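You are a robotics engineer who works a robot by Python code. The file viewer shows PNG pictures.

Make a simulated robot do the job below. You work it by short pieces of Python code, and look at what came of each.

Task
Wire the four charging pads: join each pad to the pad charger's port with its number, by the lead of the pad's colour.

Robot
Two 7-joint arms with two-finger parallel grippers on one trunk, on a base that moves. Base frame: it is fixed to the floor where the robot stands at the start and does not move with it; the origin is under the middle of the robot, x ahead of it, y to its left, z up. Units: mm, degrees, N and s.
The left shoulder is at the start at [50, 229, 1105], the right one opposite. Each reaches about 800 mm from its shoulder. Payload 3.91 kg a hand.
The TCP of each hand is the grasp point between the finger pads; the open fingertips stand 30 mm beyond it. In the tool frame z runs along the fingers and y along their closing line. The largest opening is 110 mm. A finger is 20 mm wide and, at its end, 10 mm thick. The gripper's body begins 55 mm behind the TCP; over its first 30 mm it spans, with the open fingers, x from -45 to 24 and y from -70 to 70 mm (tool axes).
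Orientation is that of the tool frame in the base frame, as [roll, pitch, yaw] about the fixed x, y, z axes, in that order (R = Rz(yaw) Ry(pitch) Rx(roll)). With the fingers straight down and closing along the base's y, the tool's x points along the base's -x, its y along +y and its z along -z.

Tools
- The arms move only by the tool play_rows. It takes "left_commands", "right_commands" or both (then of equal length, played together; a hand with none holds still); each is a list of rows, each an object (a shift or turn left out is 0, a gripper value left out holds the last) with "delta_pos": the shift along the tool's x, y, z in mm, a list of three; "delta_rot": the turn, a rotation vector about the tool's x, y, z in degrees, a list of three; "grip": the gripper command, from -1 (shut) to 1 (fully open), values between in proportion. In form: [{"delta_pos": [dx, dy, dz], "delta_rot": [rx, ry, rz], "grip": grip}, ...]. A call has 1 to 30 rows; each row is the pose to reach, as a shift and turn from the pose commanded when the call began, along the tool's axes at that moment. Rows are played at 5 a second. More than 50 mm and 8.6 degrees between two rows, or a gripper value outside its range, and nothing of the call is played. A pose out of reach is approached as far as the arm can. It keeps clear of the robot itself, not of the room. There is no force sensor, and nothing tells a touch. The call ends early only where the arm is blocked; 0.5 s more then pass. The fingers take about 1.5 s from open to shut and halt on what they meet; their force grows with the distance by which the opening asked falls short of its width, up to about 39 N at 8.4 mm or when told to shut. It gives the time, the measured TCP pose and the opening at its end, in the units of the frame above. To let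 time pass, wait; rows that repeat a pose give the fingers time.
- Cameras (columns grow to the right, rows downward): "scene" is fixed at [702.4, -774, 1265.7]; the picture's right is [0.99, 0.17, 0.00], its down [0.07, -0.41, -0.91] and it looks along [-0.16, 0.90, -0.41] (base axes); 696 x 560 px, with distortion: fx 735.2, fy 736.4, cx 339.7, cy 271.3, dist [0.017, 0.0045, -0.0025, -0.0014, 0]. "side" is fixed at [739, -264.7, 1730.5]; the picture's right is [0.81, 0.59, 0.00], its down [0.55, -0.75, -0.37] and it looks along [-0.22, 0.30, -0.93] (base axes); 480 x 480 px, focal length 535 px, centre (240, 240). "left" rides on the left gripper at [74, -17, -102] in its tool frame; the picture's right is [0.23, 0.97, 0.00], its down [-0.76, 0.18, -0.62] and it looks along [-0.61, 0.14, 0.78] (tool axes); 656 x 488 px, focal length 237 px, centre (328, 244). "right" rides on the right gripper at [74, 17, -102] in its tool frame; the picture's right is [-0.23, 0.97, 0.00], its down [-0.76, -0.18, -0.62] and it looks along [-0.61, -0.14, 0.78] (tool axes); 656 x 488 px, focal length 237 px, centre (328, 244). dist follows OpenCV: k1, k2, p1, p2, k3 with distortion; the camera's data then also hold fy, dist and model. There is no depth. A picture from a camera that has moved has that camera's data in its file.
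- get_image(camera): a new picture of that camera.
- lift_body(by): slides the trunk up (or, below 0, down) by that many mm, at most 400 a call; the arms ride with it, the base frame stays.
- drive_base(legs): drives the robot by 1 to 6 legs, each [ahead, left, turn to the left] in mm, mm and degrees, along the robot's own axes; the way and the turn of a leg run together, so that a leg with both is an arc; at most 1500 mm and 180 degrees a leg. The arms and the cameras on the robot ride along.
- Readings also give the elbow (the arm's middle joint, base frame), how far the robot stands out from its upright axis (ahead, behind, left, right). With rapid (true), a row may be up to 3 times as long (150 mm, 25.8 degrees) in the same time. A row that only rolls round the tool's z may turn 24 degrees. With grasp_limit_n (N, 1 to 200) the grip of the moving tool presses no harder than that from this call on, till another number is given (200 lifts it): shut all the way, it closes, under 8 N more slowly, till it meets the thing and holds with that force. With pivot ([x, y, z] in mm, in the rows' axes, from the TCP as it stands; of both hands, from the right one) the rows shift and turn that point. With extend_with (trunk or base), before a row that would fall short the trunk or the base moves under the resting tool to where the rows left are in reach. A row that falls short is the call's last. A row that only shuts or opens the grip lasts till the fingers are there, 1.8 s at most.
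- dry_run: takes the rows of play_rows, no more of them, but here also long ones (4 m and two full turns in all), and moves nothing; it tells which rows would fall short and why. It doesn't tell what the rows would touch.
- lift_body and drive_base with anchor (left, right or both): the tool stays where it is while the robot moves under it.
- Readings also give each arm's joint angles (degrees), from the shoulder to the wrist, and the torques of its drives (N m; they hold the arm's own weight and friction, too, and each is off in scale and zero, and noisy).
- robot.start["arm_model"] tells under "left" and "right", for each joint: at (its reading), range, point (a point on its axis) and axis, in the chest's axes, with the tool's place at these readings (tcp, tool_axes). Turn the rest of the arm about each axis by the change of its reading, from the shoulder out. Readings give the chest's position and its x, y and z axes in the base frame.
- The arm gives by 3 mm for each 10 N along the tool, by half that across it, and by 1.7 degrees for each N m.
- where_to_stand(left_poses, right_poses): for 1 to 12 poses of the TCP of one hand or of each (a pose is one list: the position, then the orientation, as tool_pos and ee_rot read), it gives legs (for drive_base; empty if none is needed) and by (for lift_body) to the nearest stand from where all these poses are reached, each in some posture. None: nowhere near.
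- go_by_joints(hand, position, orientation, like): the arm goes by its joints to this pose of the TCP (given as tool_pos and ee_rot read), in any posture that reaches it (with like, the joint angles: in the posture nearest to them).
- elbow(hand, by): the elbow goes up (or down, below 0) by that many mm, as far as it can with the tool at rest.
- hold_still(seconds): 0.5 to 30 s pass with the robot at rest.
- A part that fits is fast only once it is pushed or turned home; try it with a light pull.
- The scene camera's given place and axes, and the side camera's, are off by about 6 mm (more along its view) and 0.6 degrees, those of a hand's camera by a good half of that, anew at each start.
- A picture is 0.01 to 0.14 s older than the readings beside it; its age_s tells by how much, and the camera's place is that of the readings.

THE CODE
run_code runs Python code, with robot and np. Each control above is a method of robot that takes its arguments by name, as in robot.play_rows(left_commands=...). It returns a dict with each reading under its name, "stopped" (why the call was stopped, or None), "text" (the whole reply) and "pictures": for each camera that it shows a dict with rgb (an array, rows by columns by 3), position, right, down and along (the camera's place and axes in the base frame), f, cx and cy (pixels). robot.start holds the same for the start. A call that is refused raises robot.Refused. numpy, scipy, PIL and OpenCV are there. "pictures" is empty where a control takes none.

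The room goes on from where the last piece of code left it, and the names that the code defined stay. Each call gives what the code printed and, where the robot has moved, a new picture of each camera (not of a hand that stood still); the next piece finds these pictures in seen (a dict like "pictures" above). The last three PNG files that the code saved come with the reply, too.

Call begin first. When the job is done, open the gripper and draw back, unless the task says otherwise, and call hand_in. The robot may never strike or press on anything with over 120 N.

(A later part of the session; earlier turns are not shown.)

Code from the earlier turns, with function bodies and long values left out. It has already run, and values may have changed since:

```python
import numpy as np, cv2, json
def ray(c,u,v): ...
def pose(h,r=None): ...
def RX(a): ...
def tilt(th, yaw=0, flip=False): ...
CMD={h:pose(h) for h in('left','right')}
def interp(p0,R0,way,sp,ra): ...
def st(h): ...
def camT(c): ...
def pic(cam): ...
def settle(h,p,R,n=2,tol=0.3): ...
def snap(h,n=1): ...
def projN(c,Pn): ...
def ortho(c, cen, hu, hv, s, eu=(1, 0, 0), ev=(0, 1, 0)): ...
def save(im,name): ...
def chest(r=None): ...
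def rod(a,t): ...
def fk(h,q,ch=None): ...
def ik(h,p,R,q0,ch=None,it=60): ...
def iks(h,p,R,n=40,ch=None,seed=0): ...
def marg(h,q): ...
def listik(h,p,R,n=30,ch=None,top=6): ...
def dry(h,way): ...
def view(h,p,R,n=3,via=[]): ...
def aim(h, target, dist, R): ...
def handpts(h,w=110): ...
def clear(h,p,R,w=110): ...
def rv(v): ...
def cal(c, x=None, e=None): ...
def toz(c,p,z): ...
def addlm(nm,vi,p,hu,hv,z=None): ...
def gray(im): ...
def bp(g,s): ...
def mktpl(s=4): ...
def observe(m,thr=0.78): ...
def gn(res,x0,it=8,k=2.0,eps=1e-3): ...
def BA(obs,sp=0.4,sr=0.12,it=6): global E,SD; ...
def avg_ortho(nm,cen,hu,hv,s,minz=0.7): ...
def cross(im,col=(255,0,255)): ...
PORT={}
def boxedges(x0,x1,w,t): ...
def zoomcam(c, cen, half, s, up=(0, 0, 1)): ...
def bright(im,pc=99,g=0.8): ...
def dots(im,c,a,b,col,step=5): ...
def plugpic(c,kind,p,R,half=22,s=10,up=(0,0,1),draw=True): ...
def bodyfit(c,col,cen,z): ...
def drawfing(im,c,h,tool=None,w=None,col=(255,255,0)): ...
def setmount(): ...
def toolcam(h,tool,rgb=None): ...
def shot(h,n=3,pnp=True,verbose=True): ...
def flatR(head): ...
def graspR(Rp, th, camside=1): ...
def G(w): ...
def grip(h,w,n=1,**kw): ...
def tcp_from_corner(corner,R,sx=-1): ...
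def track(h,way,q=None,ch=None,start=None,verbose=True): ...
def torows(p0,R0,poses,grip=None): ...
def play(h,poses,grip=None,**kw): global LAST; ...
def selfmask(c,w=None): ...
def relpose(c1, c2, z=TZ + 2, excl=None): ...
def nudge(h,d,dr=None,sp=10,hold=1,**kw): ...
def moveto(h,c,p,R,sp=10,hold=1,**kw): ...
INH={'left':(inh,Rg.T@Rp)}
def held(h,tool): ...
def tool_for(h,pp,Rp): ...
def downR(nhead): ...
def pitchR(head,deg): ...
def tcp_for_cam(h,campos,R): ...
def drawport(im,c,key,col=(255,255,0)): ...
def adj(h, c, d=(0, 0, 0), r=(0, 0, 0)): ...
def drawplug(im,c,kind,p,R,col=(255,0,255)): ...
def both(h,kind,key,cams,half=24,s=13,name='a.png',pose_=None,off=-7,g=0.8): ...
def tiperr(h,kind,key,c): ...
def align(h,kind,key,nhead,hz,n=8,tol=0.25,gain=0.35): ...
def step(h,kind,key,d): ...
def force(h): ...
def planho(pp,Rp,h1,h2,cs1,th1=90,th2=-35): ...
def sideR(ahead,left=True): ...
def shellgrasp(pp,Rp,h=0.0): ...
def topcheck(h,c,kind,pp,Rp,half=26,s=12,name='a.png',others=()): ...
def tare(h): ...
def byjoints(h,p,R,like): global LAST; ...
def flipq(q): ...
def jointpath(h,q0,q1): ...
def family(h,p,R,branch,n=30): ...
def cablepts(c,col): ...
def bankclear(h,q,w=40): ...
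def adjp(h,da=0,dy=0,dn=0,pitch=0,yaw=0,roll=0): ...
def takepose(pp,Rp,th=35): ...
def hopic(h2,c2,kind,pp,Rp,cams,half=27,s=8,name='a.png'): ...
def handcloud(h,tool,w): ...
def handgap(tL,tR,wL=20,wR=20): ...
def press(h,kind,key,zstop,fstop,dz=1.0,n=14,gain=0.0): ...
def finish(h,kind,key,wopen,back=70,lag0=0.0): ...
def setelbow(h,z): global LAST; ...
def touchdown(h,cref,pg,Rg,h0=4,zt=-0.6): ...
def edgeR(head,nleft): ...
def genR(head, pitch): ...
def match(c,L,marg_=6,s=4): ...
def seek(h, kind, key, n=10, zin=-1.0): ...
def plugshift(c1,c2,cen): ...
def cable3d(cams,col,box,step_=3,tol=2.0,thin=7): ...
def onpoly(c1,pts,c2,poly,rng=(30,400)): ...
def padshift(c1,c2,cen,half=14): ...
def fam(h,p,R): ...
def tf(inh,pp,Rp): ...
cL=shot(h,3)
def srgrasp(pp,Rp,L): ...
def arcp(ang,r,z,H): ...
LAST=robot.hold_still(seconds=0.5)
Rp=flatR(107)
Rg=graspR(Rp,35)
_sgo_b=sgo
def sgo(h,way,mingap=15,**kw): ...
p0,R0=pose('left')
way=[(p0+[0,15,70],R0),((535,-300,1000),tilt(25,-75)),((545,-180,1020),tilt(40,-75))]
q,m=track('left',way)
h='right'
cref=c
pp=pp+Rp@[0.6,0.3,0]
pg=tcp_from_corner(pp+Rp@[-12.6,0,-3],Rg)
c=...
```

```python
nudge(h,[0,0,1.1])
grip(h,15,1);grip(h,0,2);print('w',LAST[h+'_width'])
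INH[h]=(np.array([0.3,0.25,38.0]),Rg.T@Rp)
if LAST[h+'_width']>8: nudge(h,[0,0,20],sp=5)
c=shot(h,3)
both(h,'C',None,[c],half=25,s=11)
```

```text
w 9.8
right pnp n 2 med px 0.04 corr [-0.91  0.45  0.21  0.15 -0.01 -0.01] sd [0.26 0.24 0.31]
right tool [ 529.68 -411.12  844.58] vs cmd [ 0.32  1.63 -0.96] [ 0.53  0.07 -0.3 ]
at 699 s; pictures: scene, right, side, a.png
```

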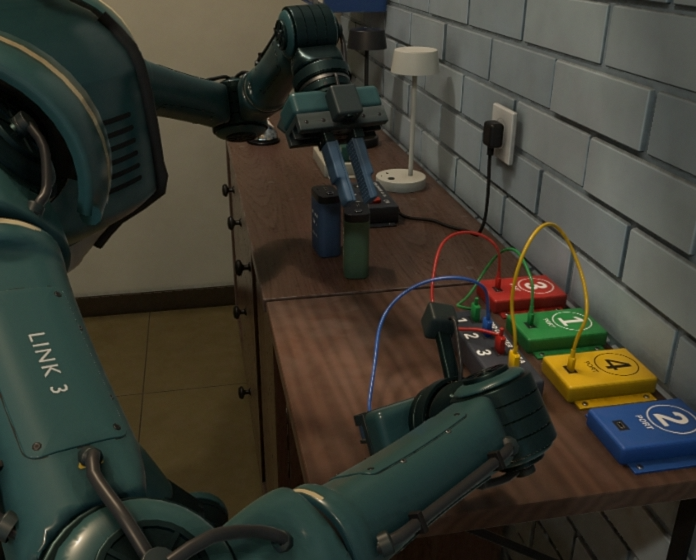

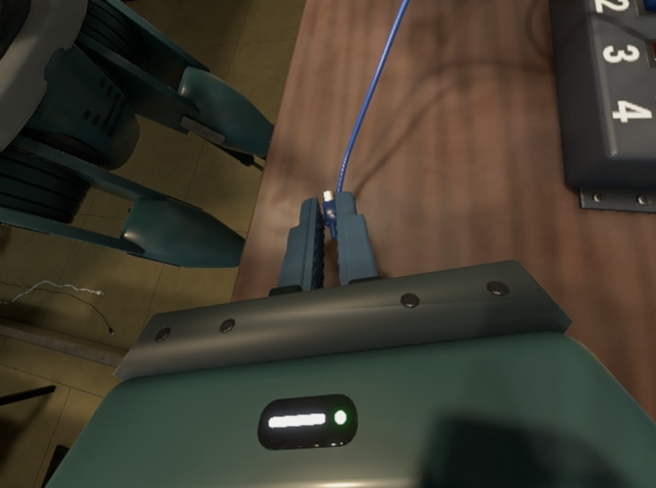

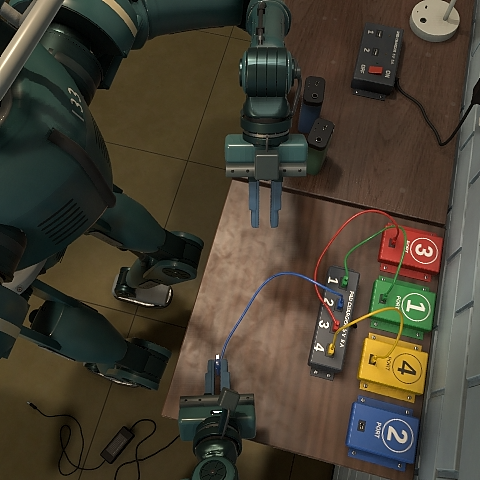

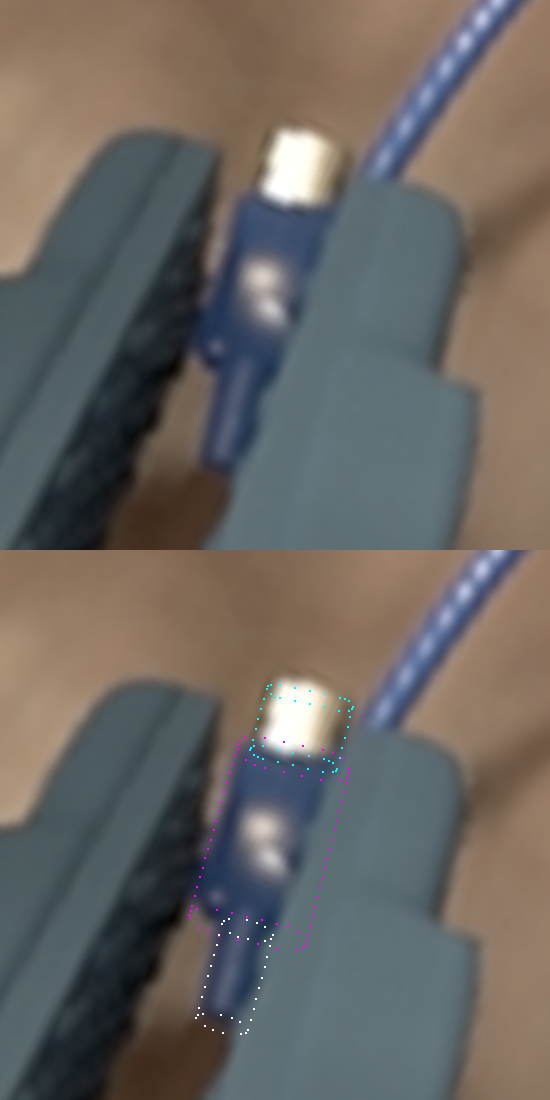

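```python
adjp(h,da=0.5)
def byjoint(j,R): return tool_for('right',np.array(j,float)+R@[17.5,0,0],R)
way=[byjoint((528,-400,826),pitchR(97,18)),byjoint((530,-402,838),pitchR(85,35)),byjoint((535,-405,848),pitchR(85,60))]
q,m=track(h,way);assert m>4
sgo(h,way,sp=8,ra=4);st(h)
LAST=robot.hold_still(seconds=0.5)
c=shot(h,3);cL=shot('left',2)
both(h,'C',None,[c,cL],half=35,s=8)
```

```text
[ 43.  63. -58. 118.  96. -65. 125.] e 0.0 elbow [ 333. -735. 1017.]
   [ 51.  58. -63. 126.  78. -77. 156.] e 0.0 elbow [ 365. -720. 1019.]
   [  63.   41.  -72.  121.   71. -104.  169.] e 0.0 elbow [ 440. -658. 1018.]
  worst (2.5118541565792043, array([  63.,   41.,  -72.,  121.,   71., -104.,  169.]))
Traceback (most recent call last):
  File "code177", line 4, in <module>
    q,m=track(h,way);assert m>4
                            ^^^
AssertionError
at 699 s; pictures: none, as the robot has not moved
```

```python
way=[byjoint((540,-405,826),pitchR(98,18)),byjoint((558,-412,838),pitchR(93,35)),byjoint((580,-420,848),pitchR(99,55))]
q,m=track(h,way);assert m>6
sgo(h,way,sp=8,ra=4);st(h)
LAST=robot.hold_still(seconds=0.5)
c=shot(h,3);cL=shot('left',2)
both(h,'C',None,[c,cL],half=35,s=8)
```

```text
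[ 44.  62. -58. 115.  98. -67. 122.] e 0.0 elbow [ 339. -732. 1015.]
   [ 54.  56. -63. 118.  83. -80. 142.] e 0.0 elbow [ 377. -713. 1020.]
   [ 64.  44. -70. 114.  73. -98. 145.] e 0.0 elbow [ 433. -671. 1027.]
  worst (17.113599164945526, array([ 64.,  44., -70., 114.,  73., -98., 145.]))
right p [ 578.48 -411.12  873.9 ] err [ 0.21 -0.41  1.83] rot err [-0.26 -0.24  0.2 ] w 9.8 q [63.7, 44.4, -70.1, 114.0, 73.1, -98.2, 145.3] elb [ 433.82 -670.74 1025.7 ]
right tool [ 578.76 -412.08  873.41] vs cmd [ 0.48 -1.38  1.34] [-0.13 -0.23  0.23]
left pnp n 4 med px 0.04 corr [-0.4  -0.59  0.35 -0.14 -0.03 -0.  ] sd [0.2  0.26 0.31]
left tool [ 544.78 -181.56 1019.24] vs cmd [-0.22 -1.56 -0.76] [ 0.2  -0.16  0.03]
at 703 s; pictures: scene, right, side, a.png
```

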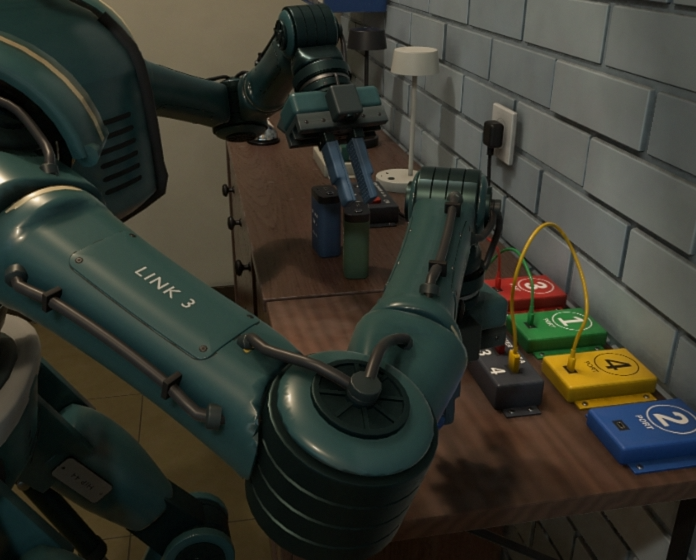

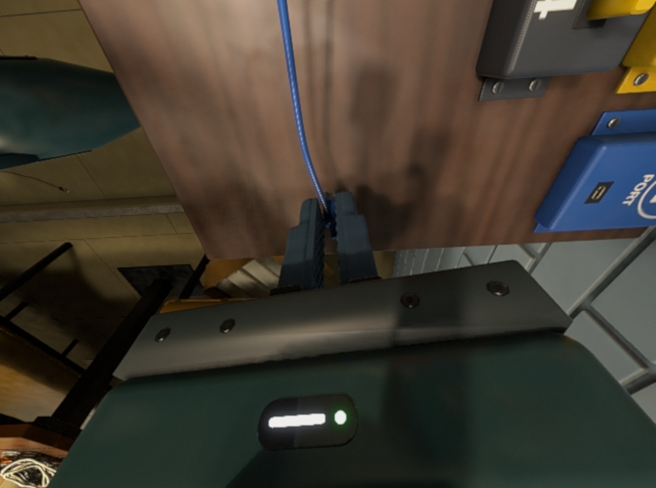

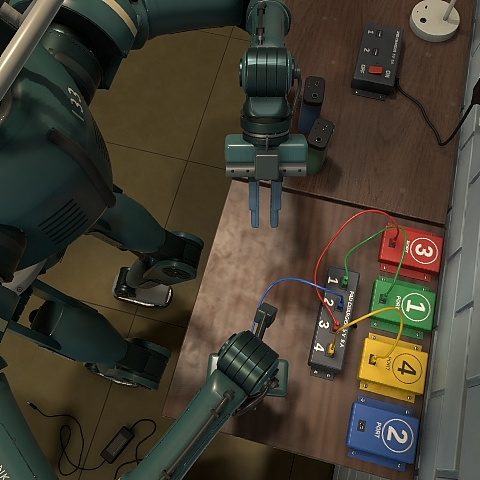

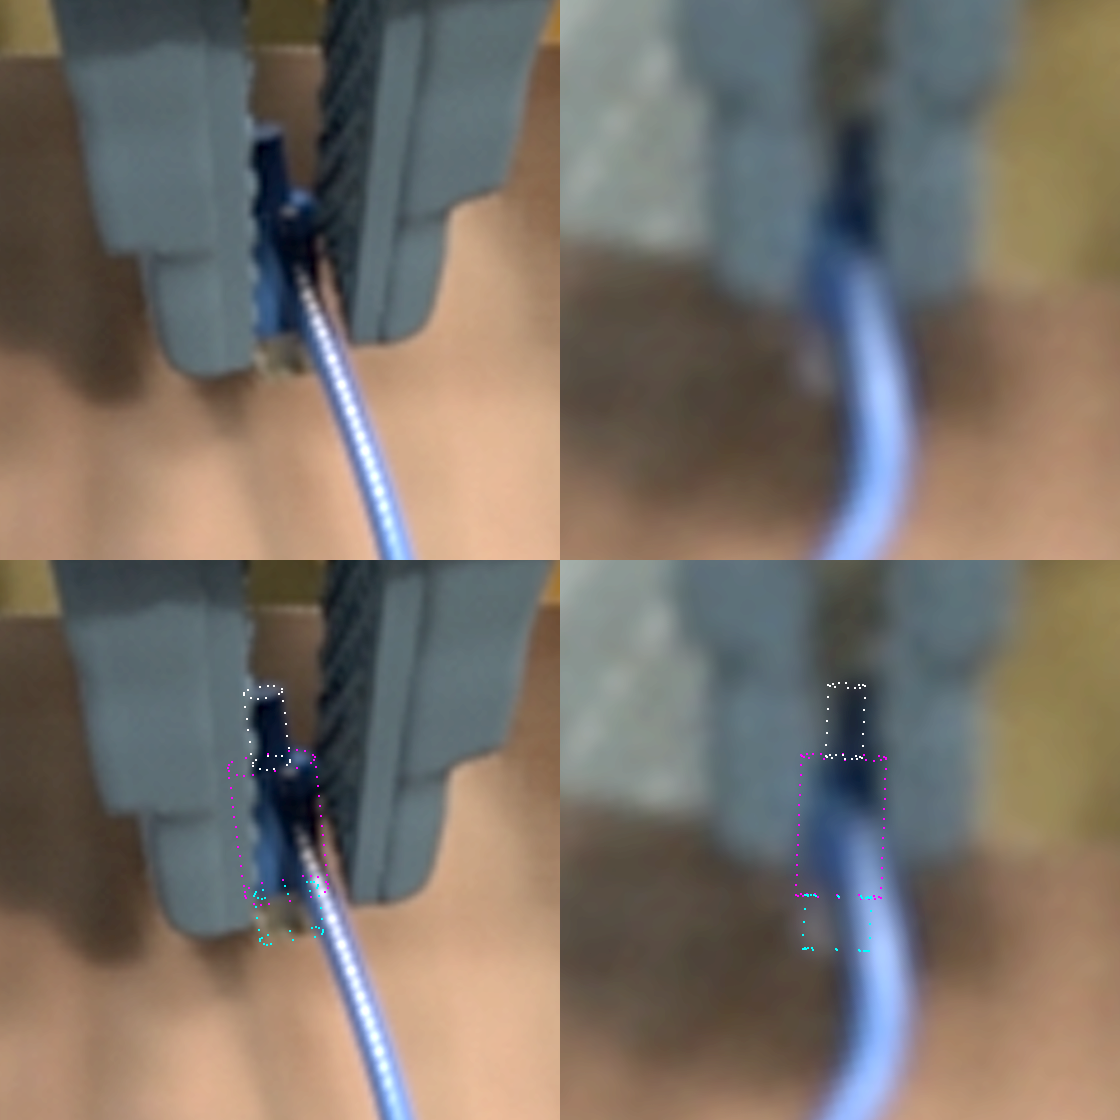

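```python
way=[byjoint((625,-432,858),pitchR(128,75)),byjoint((700,-432,868),downR(172))]
q,m=track(h,way+[tool_for(h,PORT['B']+[0,0,14],downR(180))]);assert m>6
sgo(h,way,sp=10,ra=5);st(h)
LAST=robot.hold_still(seconds=0.5)
c=shot(h,3);cS=shot('scene',3)
both(h,'C',None,[c,cS],half=35,s=8)
```

```text
[  71.   39.  -81.  112.   58. -104.  121.] e 0.0 elbow [ 462. -646. 1047.]
   [ 75.  47. -89. 114.  42. -78.  81.] e 0.0 elbow [ 437. -682. 1067.]
   [ 76.  42. -89.  97.  47. -65.  65.] e 0.0 elbow [ 457. -660. 1065.]
  worst (11.428018941130503, array([  71.,   39.,  -81.,  112.,   58., -104.,  121.]))
right p [ 678.73 -429.65  880.6 ] err [ 0.11 -0.4  -1.7 ] rot err [0.03 0.2  0.4 ] w 9.8 q [75.8, 47.4, -89.6, 114.4, 42.7, -77.1, 80.2] elb [ 438.22 -679.62 1071.2 ]
right pnp n 4 med px 0.05 corr [ 0.21 -0.26  0.11  0.03 -0.03  0.08] sd [0.16 0.12 0.17]
right tool [ 678.68 -430.58  880.99] vs cmd [ 0.06 -1.34 -1.31] [0.06 0.26 0.37]
at 708 s; pictures: scene, right, side, a.png
```

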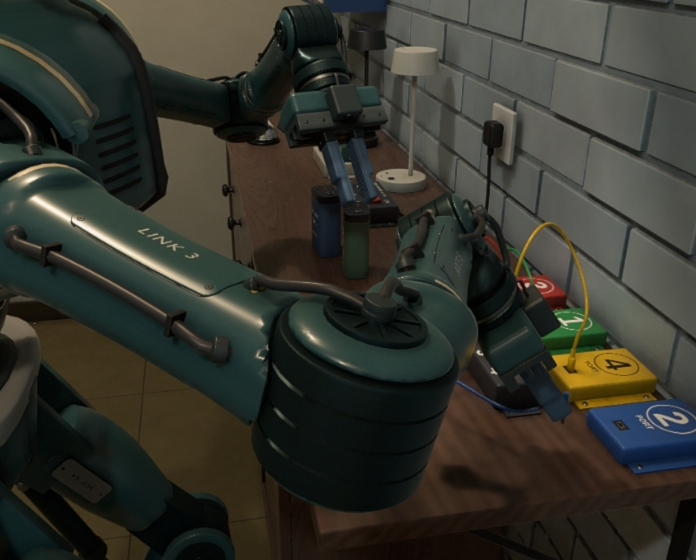

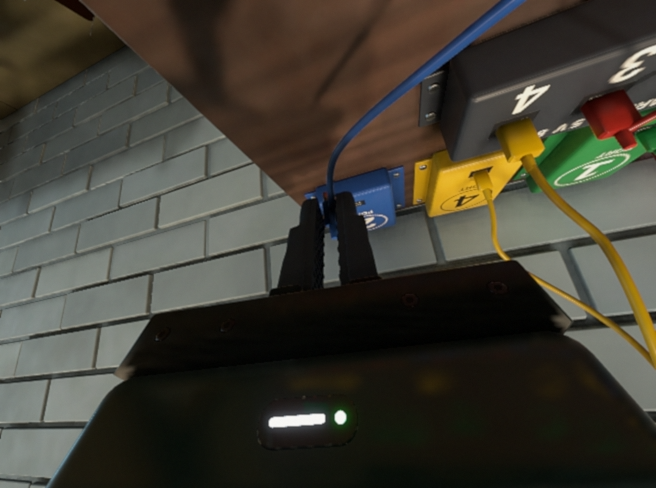

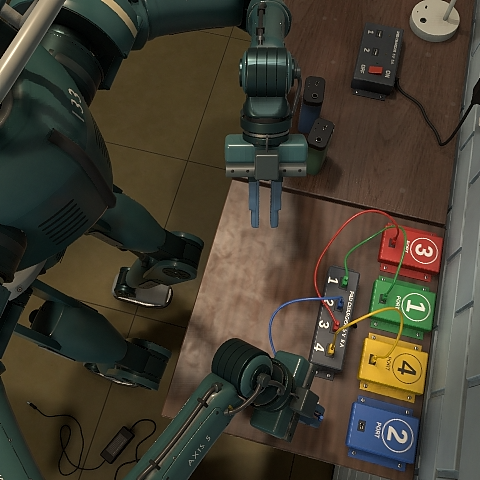

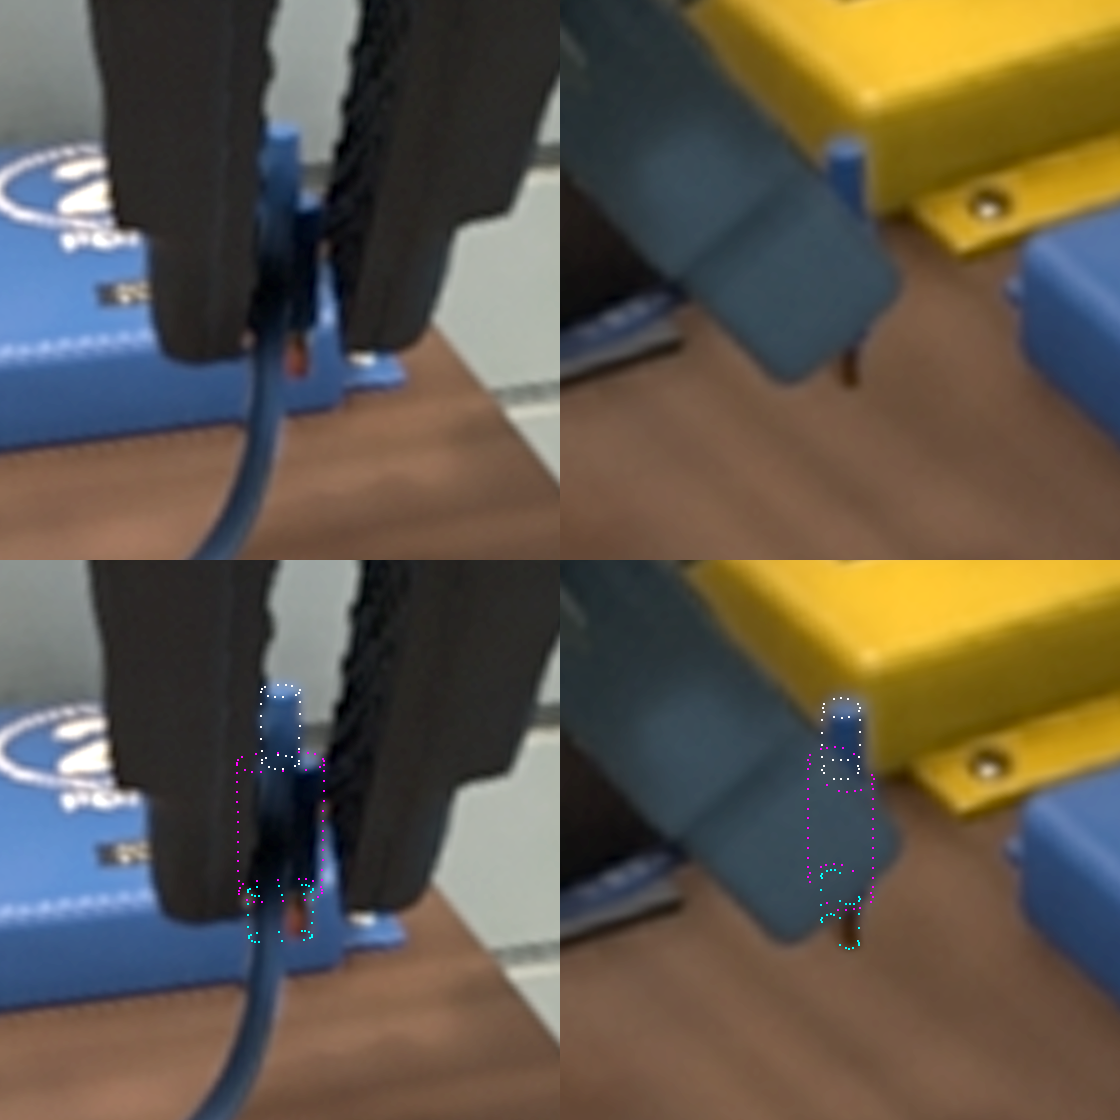

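```python
tp,tR=tool_for(h,PORT['B']+[0,0,6.7+6],downR(180))
sgo(h,[(tp+[-10,0,12],tR)],sp=10,ra=4)
c=shot(h,2);moveto(h,c,tp,tR,sp=5)
c=shot(h,3);cS=shot('scene',4);st(h)
both(h,'C','B',[c,cS],half=30,s=9,off=0)
```

```text
right pnp n 3 med px 0.02 corr [-1.4  -0.71  0.04  0.02 -0.1  -0.02] sd [0.26 0.11 0.19]
right tool [ 739.31 -427.34  879.31] vs cmd [-0.36 -2.12  0.42] [-0.24 -0.26 -0.05]
right pnp n 3 med px 0.02 corr [-0.48 -0.81  0.04  0.03 -0.04  0.03] sd [0.22 0.11 0.16]
right tool [ 749.99 -425.4   866.75] vs cmd [-0.04 -2.3   0.28] [-0.09 -0.33 -0.23]
right p [ 750.2  -423.89  866.9 ] err [ 0.17 -0.79  0.43] rot err [-0.08 -0.26 -0.34] w 9.8 q [76.2, 41.5, -89.8, 97.0, 47.0, -64.6, 65.2] elb [ 457.51 -659.63 1066.9 ]
tip - port [ 0.38 -0.14  5.89] axis [0.001, 0.003, -1.0] n [-1.0, 0.003, -0.001]
at 711 s; pictures: scene, right, side, a.png
```

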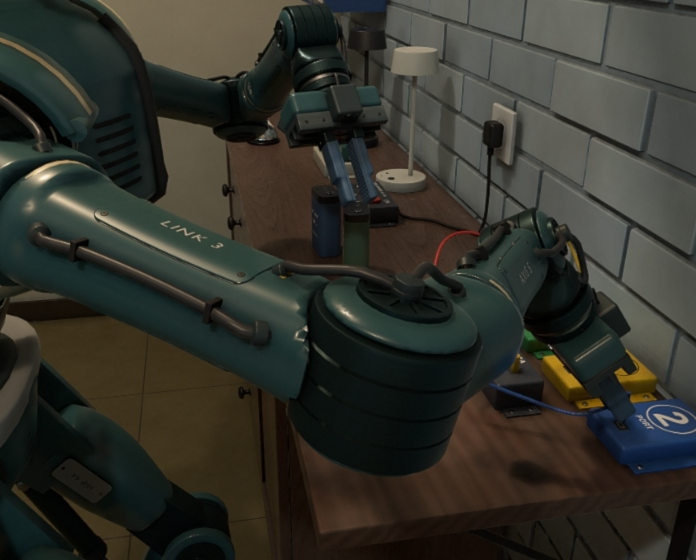

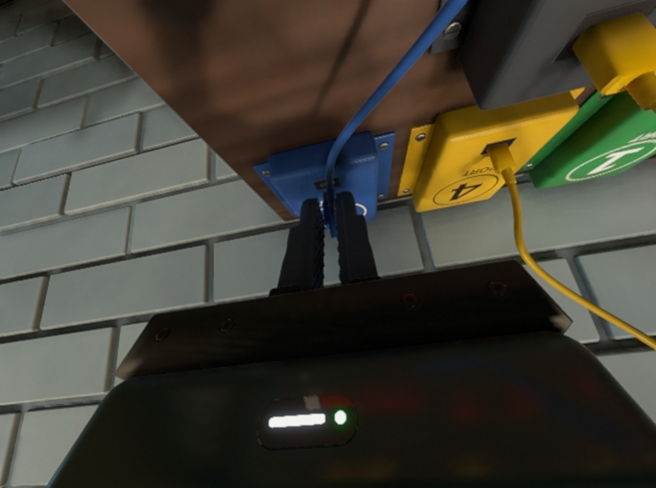

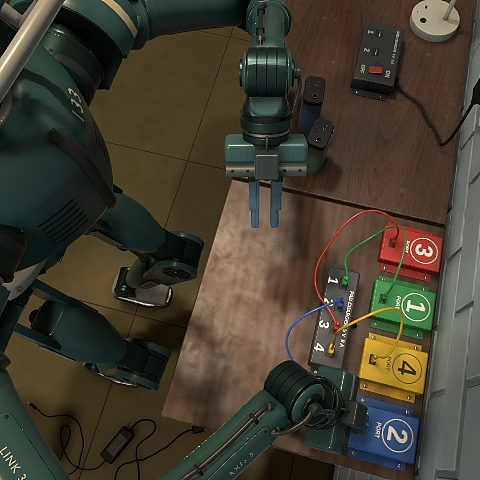

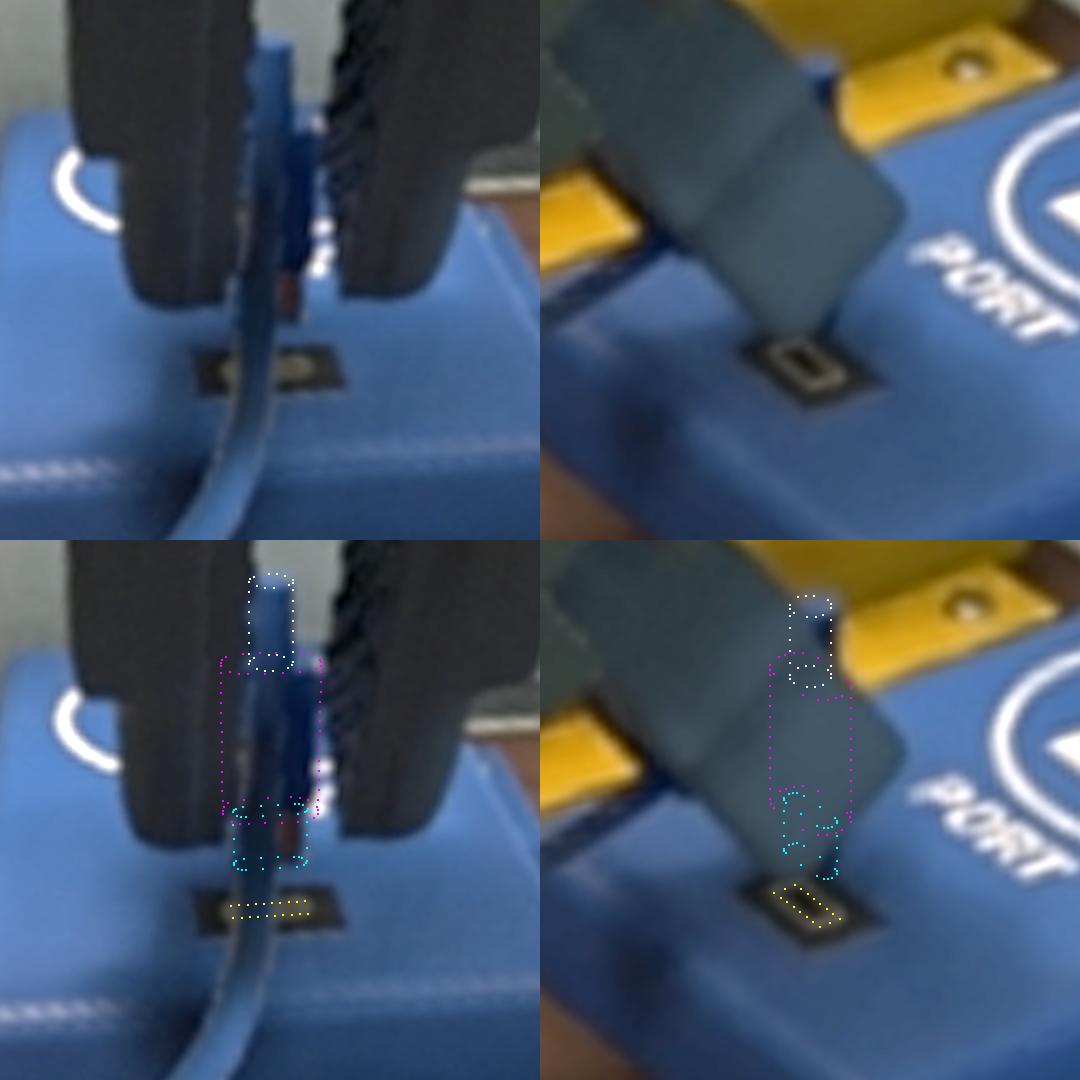

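```python
nudge(h,[-0.1,0.1,-3.9],sp=4)
c=align(h,'C','B',180,1.4,n=5)
lag0=(c['tool'][0]-CMD[h][0])[2];print('lag0',lag0)
tare(h)
c,e=press(h,'C','B',-2.2,5,0.9,8)
both(h,'C','B',[c],half=20,s=12,off=3)
```

```text
tip-port [-0.29  1.36  2.53] ang [-0.15  0.06  0.19] nlm 3 cmd [0.26 2.22 0.28]
tip-port [-0.29  1.33  2.42] ang [-0.15  0.05  0.18] nlm 3 cmd [ 0.37  1.75 -0.11]
tip-port [-0.52  1.11  2.61] ang [-0.17  0.04  0.16] nlm 2 cmd [ 0.47  1.28 -0.47]
tip-port [-0.72  0.16  1.69] ang [-0.14  0.06  0.17] nlm 3 cmd [ 0.65  0.89 -0.89]
tip-port [-0.24  0.12  0.46] ang [-0.16 -0.05  0.16] nlm 2 cmd [ 0.9   0.84 -0.99]
tip-port [ 0.88 -0.4   2.  ] ang [-0.16  0.06  0.15] nlm 2 cmd [ 0.98  0.8  -0.66]
lag0 1.2404131024028402
cmd [-0.  -0.  -0.9] tip-port [ 0.29 -1.23  1.25] lag [-0.7  -2.06  1.41] nlm 2 w 9.8 F [ 1.6  0.8 -1.4]
cmd [-0.   0.  -0.9] tip-port [ 0.38 -0.55  0.69] lag [-0.65 -1.32  1.73] nlm 2 w 9.8 F [0.6 0.1 0.2]
cmd [-0.   0.  -0.9] tip-port [ 0.39 -0.37  0.37] lag [-0.69 -1.17  2.28] nlm 2 w 9.8 F [ 0.7 -0.1  1.1]
cmd [-0.   0.  -0.9] tip-port [ 0.42 -0.37 -0.51] lag [-0.56 -1.17  2.35] nlm 2 w 9.8 F [-3.1 -1.1  4. ]
cmd [-0.   0.  -0.9] tip-port [ 0.39 -0.36 -0.64] lag [-0.63 -1.17  3.1 ] nlm 2 w 9.8 F [-1.4 -0.4  3.4]
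cmd [-0.   0.  -0.9] tip-port [ 0.64  0.03 -1.28] lag [-0.55 -0.79  3.27] nlm 2 w 9.8 F [-0.1 -0.5  4.6]
cmd [-0.  -0.  -0.9] tip-port [ 0.64  0.04 -1.28] lag [-0.58 -0.78  4.15] nlm 2 w 9.8 F [ 0.4 -0.3  4.6]
cmd [-0.  -0.  -0.9] tip-port [ 0.03 -0.45 -1.1 ] lag [-1.26 -1.4   5.19] nlm 2 w 9.8 F [1.4 1.  5.4]
tip - port [ 0.03 -0.45 -1.1 ] axis [0.008, 0.004, -1.0] n [-1.0, -0.0, -0.008]
at 718 s; pictures: scene, right, side, a.png
```

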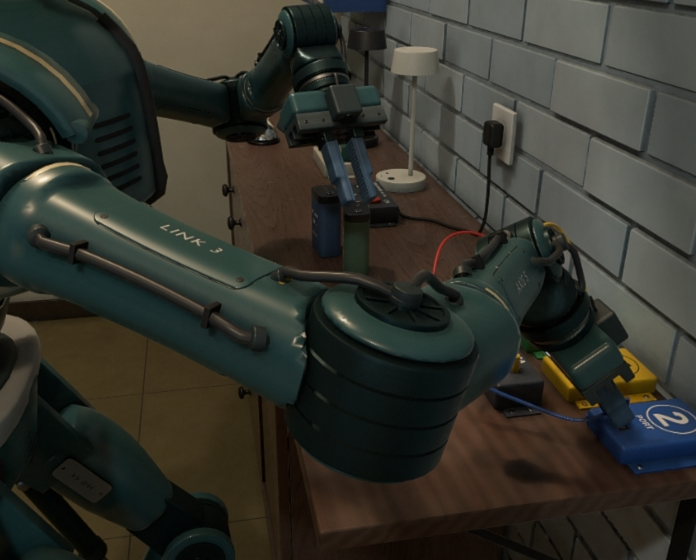

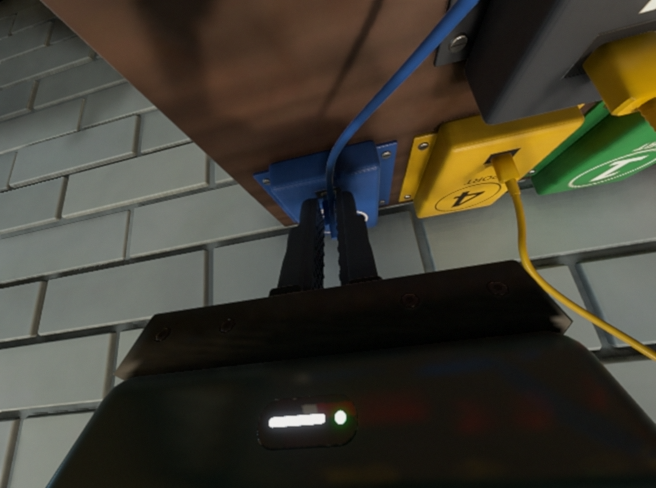

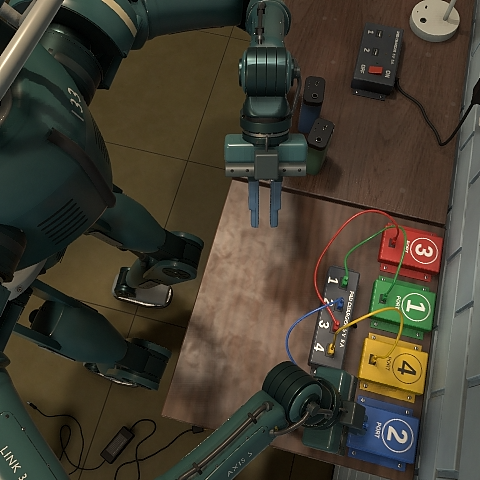

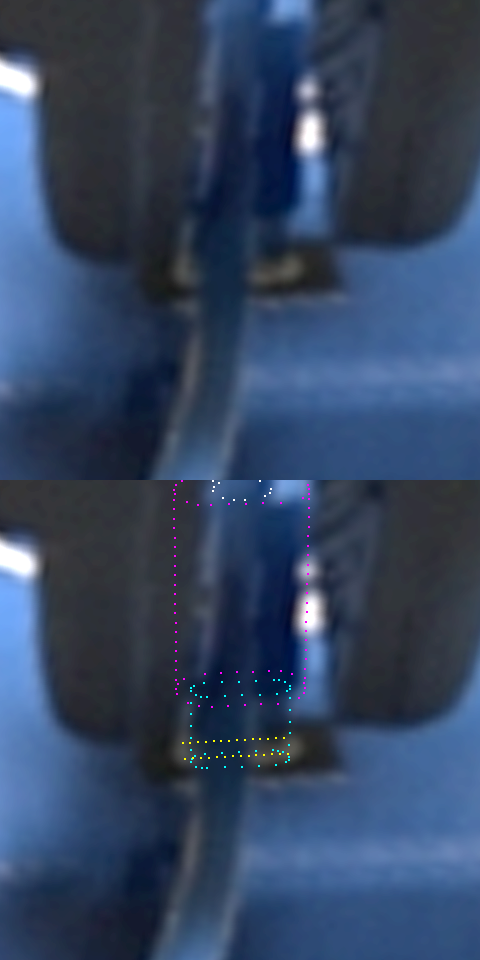

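```python
c0=c
o,d=ray(c0,390,150);cenp=o+d*(803-o[2])/d[2];print(cenp)
for i in range(5):
    c,e=step(h,'C','B',[0,0,-1.2]);s=padshift(c0,c,cenp,10);print('   pad shift',s)
    if force(h)[2]>11.5: break
both(h,'C','B',[c],half=20,s=12,off=3)
```

```text
[ 767.74 -380.19  803.  ]
cmd [ 0.   0.  -1.2] tip-port [-0.08 -0.49 -1.32] lag [-1.41 -1.33  6.15] nlm 2 w 9.8 F [0.7 0.  6.8]
   pad shift [-0.18 -0.28]
cmd [ 0.   0.  -1.2] tip-port [-0.17 -0.43 -2.07] lag [-1.54 -1.24  6.58] nlm 2 w 9.8 F [-1.2 -0.7  9.2]
   pad shift [-0.02 -0.93]
cmd [ 0.   0.  -1.2] tip-port [-0.3  -0.45 -2.19] lag [-1.7  -1.25  7.64] nlm 2 w 9.8 F [-0.7 -0.6  9.3]
   pad shift [ 0.   -1.08]
cmd [ 0.   0.  -1.2] tip-port [ 0.28 -0.06 -3.13] lag [-1.22 -0.89  7.84] nlm 2 w 9.8 F [-1.1 -0.7 11.2]
   pad shift [ 0.22 -1.55]
cmd [ 0.   0.  -1.2] tip-port [ 0.3   0.25 -6.22] lag [-1.14 -0.6   5.99] nlm 2 w 9.8 F [-1.5 -0.7 10.1]
   pad shift [0.35 0.12]
tip - port [ 0.3   0.25 -6.22] axis [0.012, 0.003, -1.0] n [-1.0, 0.002, -0.012]
at 721 s; pictures: scene, right, side, a.png
```

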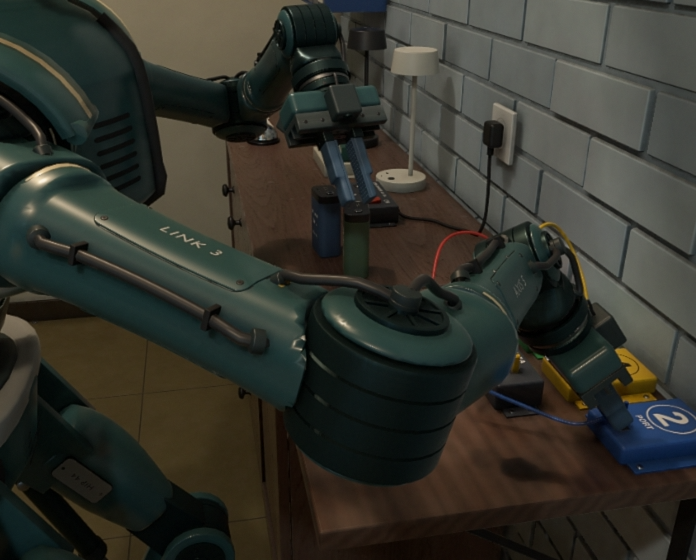

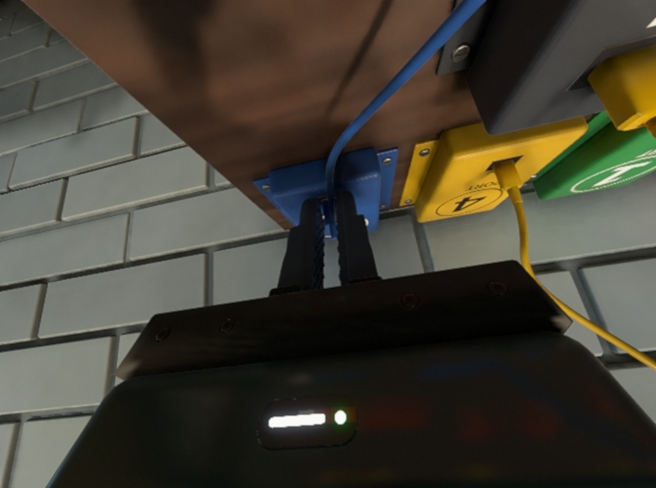

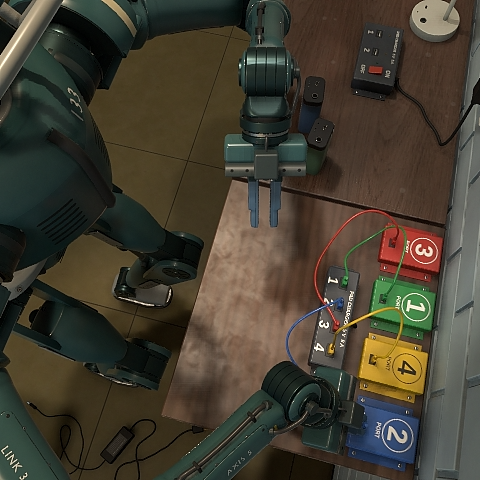

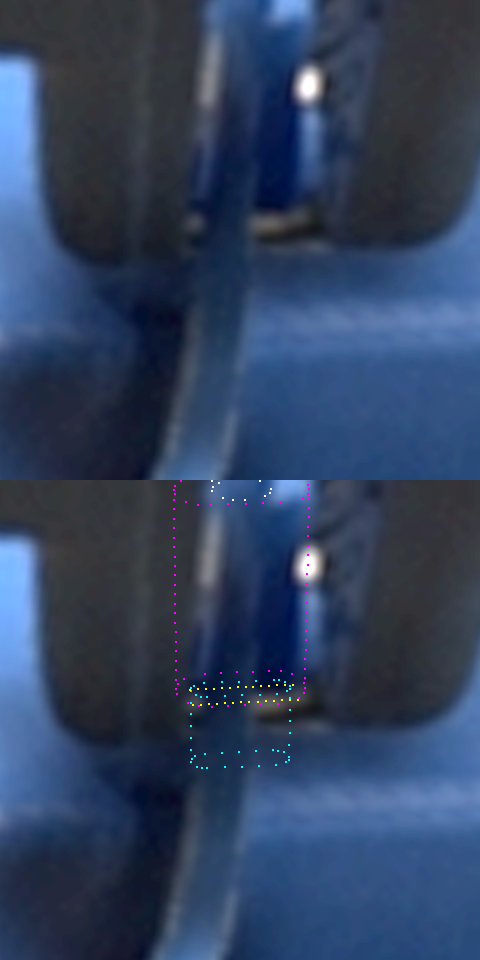

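```python
c0=c
for i in range(6):
    c,e=step(h,'C','B',[0,0,-1.3]);print('   pad shift',padshift(c0,c,cenp,10))
    if force(h)[2]>16.5: break
lag=(c['tool'][0]-CMD[h][0])[2]-1.0
c1,e=step(h,'C','B',[0,0,lag*0.6]);c1,e=step(h,'C','B',[0,0,lag*0.4]);print('unloaded',padshift(c0,c1,cenp,10))
c2,e2=step(h,'C','B',[0,0,2.4]);print('pull',padshift(c0,c2,cenp,10))
both(h,'C','B',[c1,c2],half=20,s=10,off=3)
```

```text
cmd [ 0.   0.  -1.3] tip-port [-0.09  0.23 -6.69] lag [-1.52 -0.58  6.82] nlm 2 w 9.8 F [-1.5 -0.6 10. ]
   pad shift [-0.   -0.61]
cmd [ 0.   0.  -1.3] tip-port [-0.03  0.2  -6.81] lag [-1.5  -0.62  7.97] nlm 2 w 9.8 F [-0.7 -0.7 10.1]
   pad shift [-0.02 -0.64]
cmd [ 0.   0.  -1.3] tip-port [ 0.27  0.3  -7.04] lag [-1.28 -0.5   9.  ] nlm 2 w 9.8 F [-3.2 -1.1 13.3]
   pad shift [ 0.05 -0.73]
cmd [ 0.   0.  -1.3] tip-port [ 0.31  0.37 -7.12] lag [-1.28 -0.41 10.2 ] nlm 2 w 9.7 F [-4.8 -1.6 15.5]
   pad shift [-0.06 -0.79]
cmd [ 0.   0.  -1.3] tip-port [ 0.06  0.23 -6.98] lag [-1.61 -0.64 11.58] nlm 2 w 9.7 F [-4.7 -0.9 16.7]
   pad shift [ 0.01 -0.77]
cmd [0.   0.   6.35] tip-port [-0.07  0.22 -7.01] lag [-1.34 -0.58  5.44] nlm 2 w 9.7 F [-2.4 -0.5  8. ]
cmd [0.   0.   4.23] tip-port [ 0.28  0.39 -7.06] lag [-0.75 -0.39  1.29] nlm 2 w 9.7 F [ 3.6  1.  -2.1]
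unloaded [ 0.16 -0.93]
cmd [0.  0.  2.4] tip-port [-0.19  0.21 -6.9 ] lag [-0.93 -0.65 -0.78] nlm 2 w 9.7 F [ 0.7  1.4 -4.7]
pull [ 0.04 -0.86]
tip - port [ 0.28  0.39 -7.06] axis [0.001, 0.001, -1.0] n [-1.0, 0.002, -0.001]
at 725 s; pictures: scene, side, a.png
```

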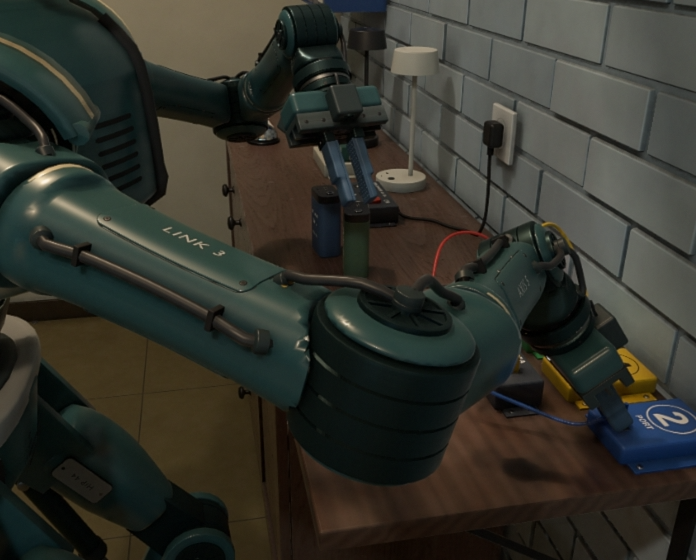

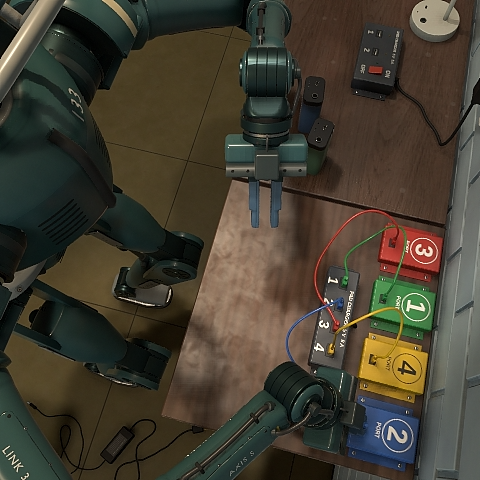

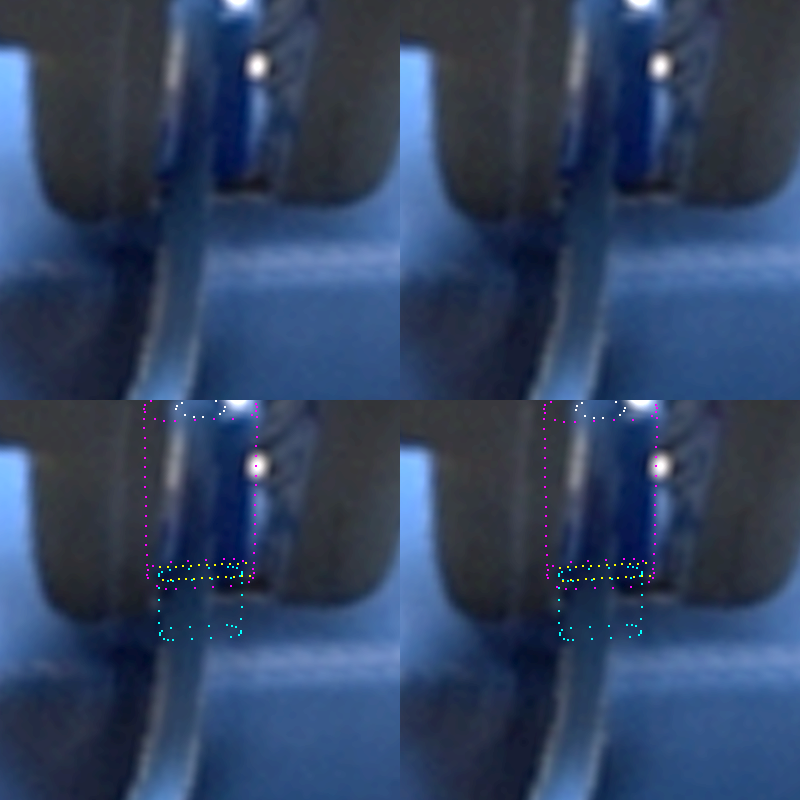

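```python
nudge(h,[0,0,-1.9]);grip(h,20,2)
nudge(h,CMD[h][1]@[0,0,-14]+[0,0,6],sp=4)
nudge(h,CMD[h][1]@[0,0,-45]+[0,0,15],sp=8)
LAST=robot.hold_still(seconds=1)
c=shot(h,4);cS=shot('scene',4);st(h)
ims=[]
for k in(c,cS):
    z=zoomcam(k,PORT['B']+[0,0,8],26,10);im=bright(z['rgb'],99.5,.7);im2=im.copy();drawplug(im2,z,'C',PORT['B'],downR(180));ims.append(np.vstack([im,im2]))
save(np.hstack(ims),'a.png')
```

```text
right pnp n 5 med px 0.07 corr [ 1.08 -1.09  0.14  0.04  0.01  0.16] sd [0.09 0.11 0.12]
right tool [ 717.25 -424.67  923.63] vs cmd [ 0.22 -0.01  1.14] [-0.05 -0.07  0.02]
right p [ 716.84 -423.13  923.5 ] err [-0.19  1.53  1.01] rot err [-0.08 -0.16 -0.24] w 19.7 q [80.2, 45.9, -86.4, 107.7, 50.8, -72.9, 66.6] elb [ 446.67 -679.67 1087.9 ]
at 731 s; pictures: scene, right, side, a.png
```

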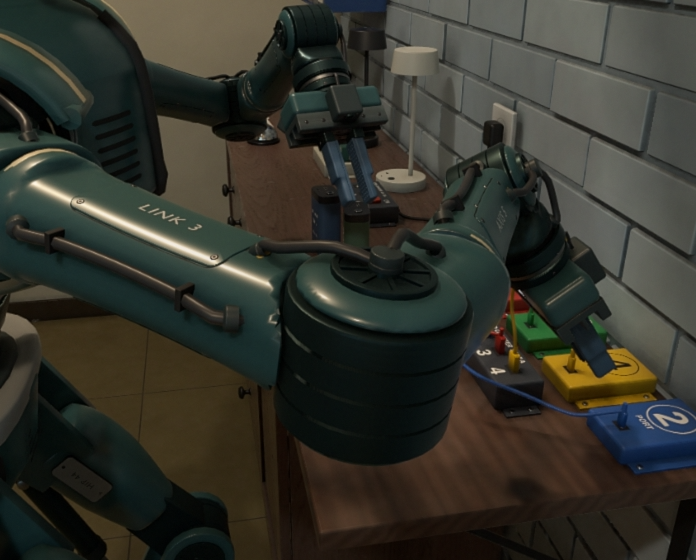

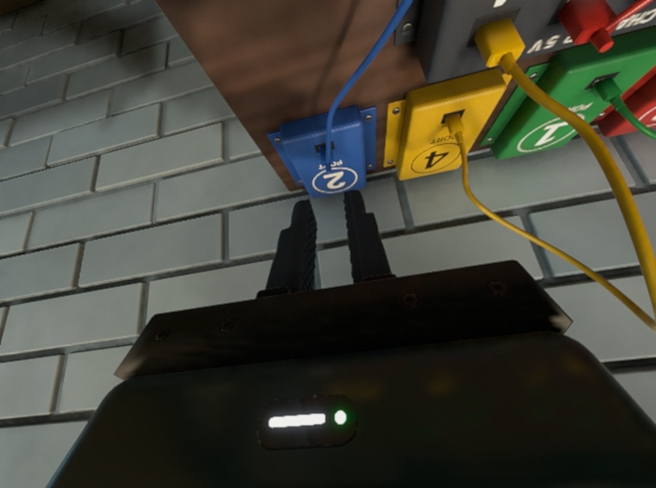

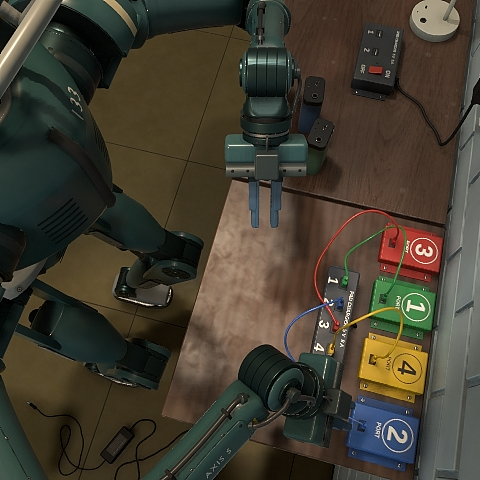

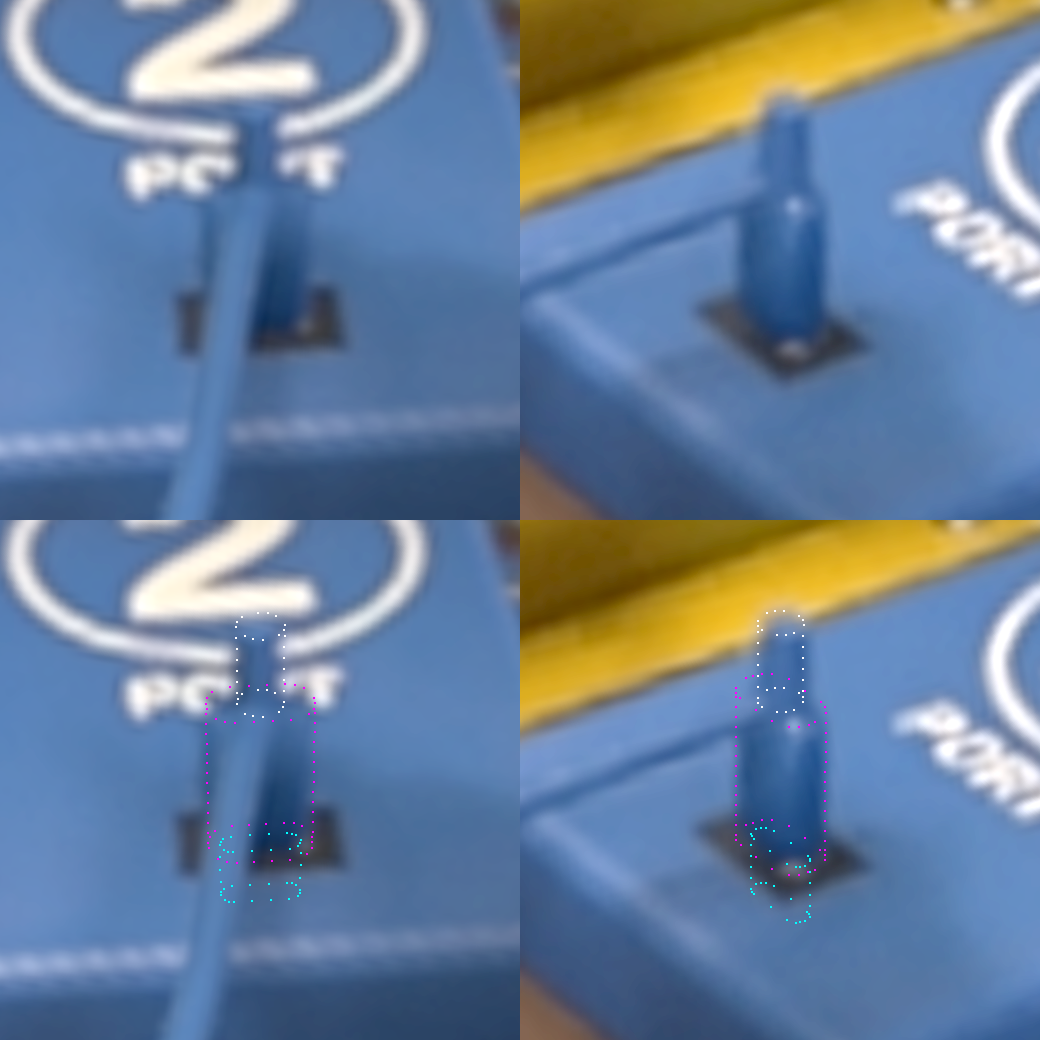

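```python
wayL=[((520,-60,1080),tilt(40,-60))]
q,m=track('left',wayL);assert m>4
assert sgo('left',wayL,sp=20) is not False
st('left')
way=[((660,-420,1000),tilt(35,0)),((640,-265,1000),tilt(30,0)),((655,-262,975),tilt(25,0))]
q,m=track('right',way[:2]);assert m>4
assert sgo('right',way[:2],sp=20) is not False
st('right')
cR=shot('right',5);cS=shot('scene',5)
def sheet(c,name):
    rows=[]
    for kind,keys,nh in(('A','1234',0),('C','GBRY',180)):
        row=[]
        for k in keys:
            z=zoomcam(c,PORT[k]+[0,0,10],22,7);im=bright(z['rgb'],99.5,.7);drawplug(im,z,kind,PORT[k],downR(nh));row.append(im)
        rows.append(np.hstack(row))
    save(np.vstack(rows),name)
sheet(cR,'a.png')
```

```text
[ 59.  70. -30. 137. 102. -78.   5.] e 0.0 elbow [ 334.  279. 1082.]
  worst (6.7179320533798546, array([ 59.,  70., -30., 137., 102., -78.,   5.]))
left p [ 520.91  -61.98 1080.  ] err [ 0.91 -1.98  0.  ] rot err [-0.25  0.03 -0.03] w 16.7 q [58.1, 70.0, -30.1, 137.6, 101.5, -77.4, 5.7] elb [ 333.16  278.11 1084.  ]
   [ 88.  50. -82. 121.  59. -84.  70.] e 0.0 elbow [ 432. -694. 1121.]
   [ 90.  21. -83. 110.  62. -95.  85.] e 0.0 elbow [ 516. -562. 1128.]
  worst (19.860050370352454, array([ 90.,  21., -83., 110.,  62., -95.,  85.]))
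right p [ 639.85 -263.19 1000.2 ] err [-0.15  1.81  0.2 ] rot err [-0.  -0.2 -0.2] w 19.7 q [89.7, 20.9, -82.6, 109.9, 61.9, -95.3, 85.5] elb [ 516.63 -560.03 1124.1 ]
right pnp n 12 med px 0.05 corr [-0.05 -0.13 -0.09 -0.01  0.01  0.06] sd [0.1  0.1  0.14]
right tool [ 639.59 -264.45  999.63] vs cmd [-0.41  0.55 -0.37] [ 0.02 -0.18 -0.1 ]
at 735 s; pictures: scene, right, left, side, a.png
```

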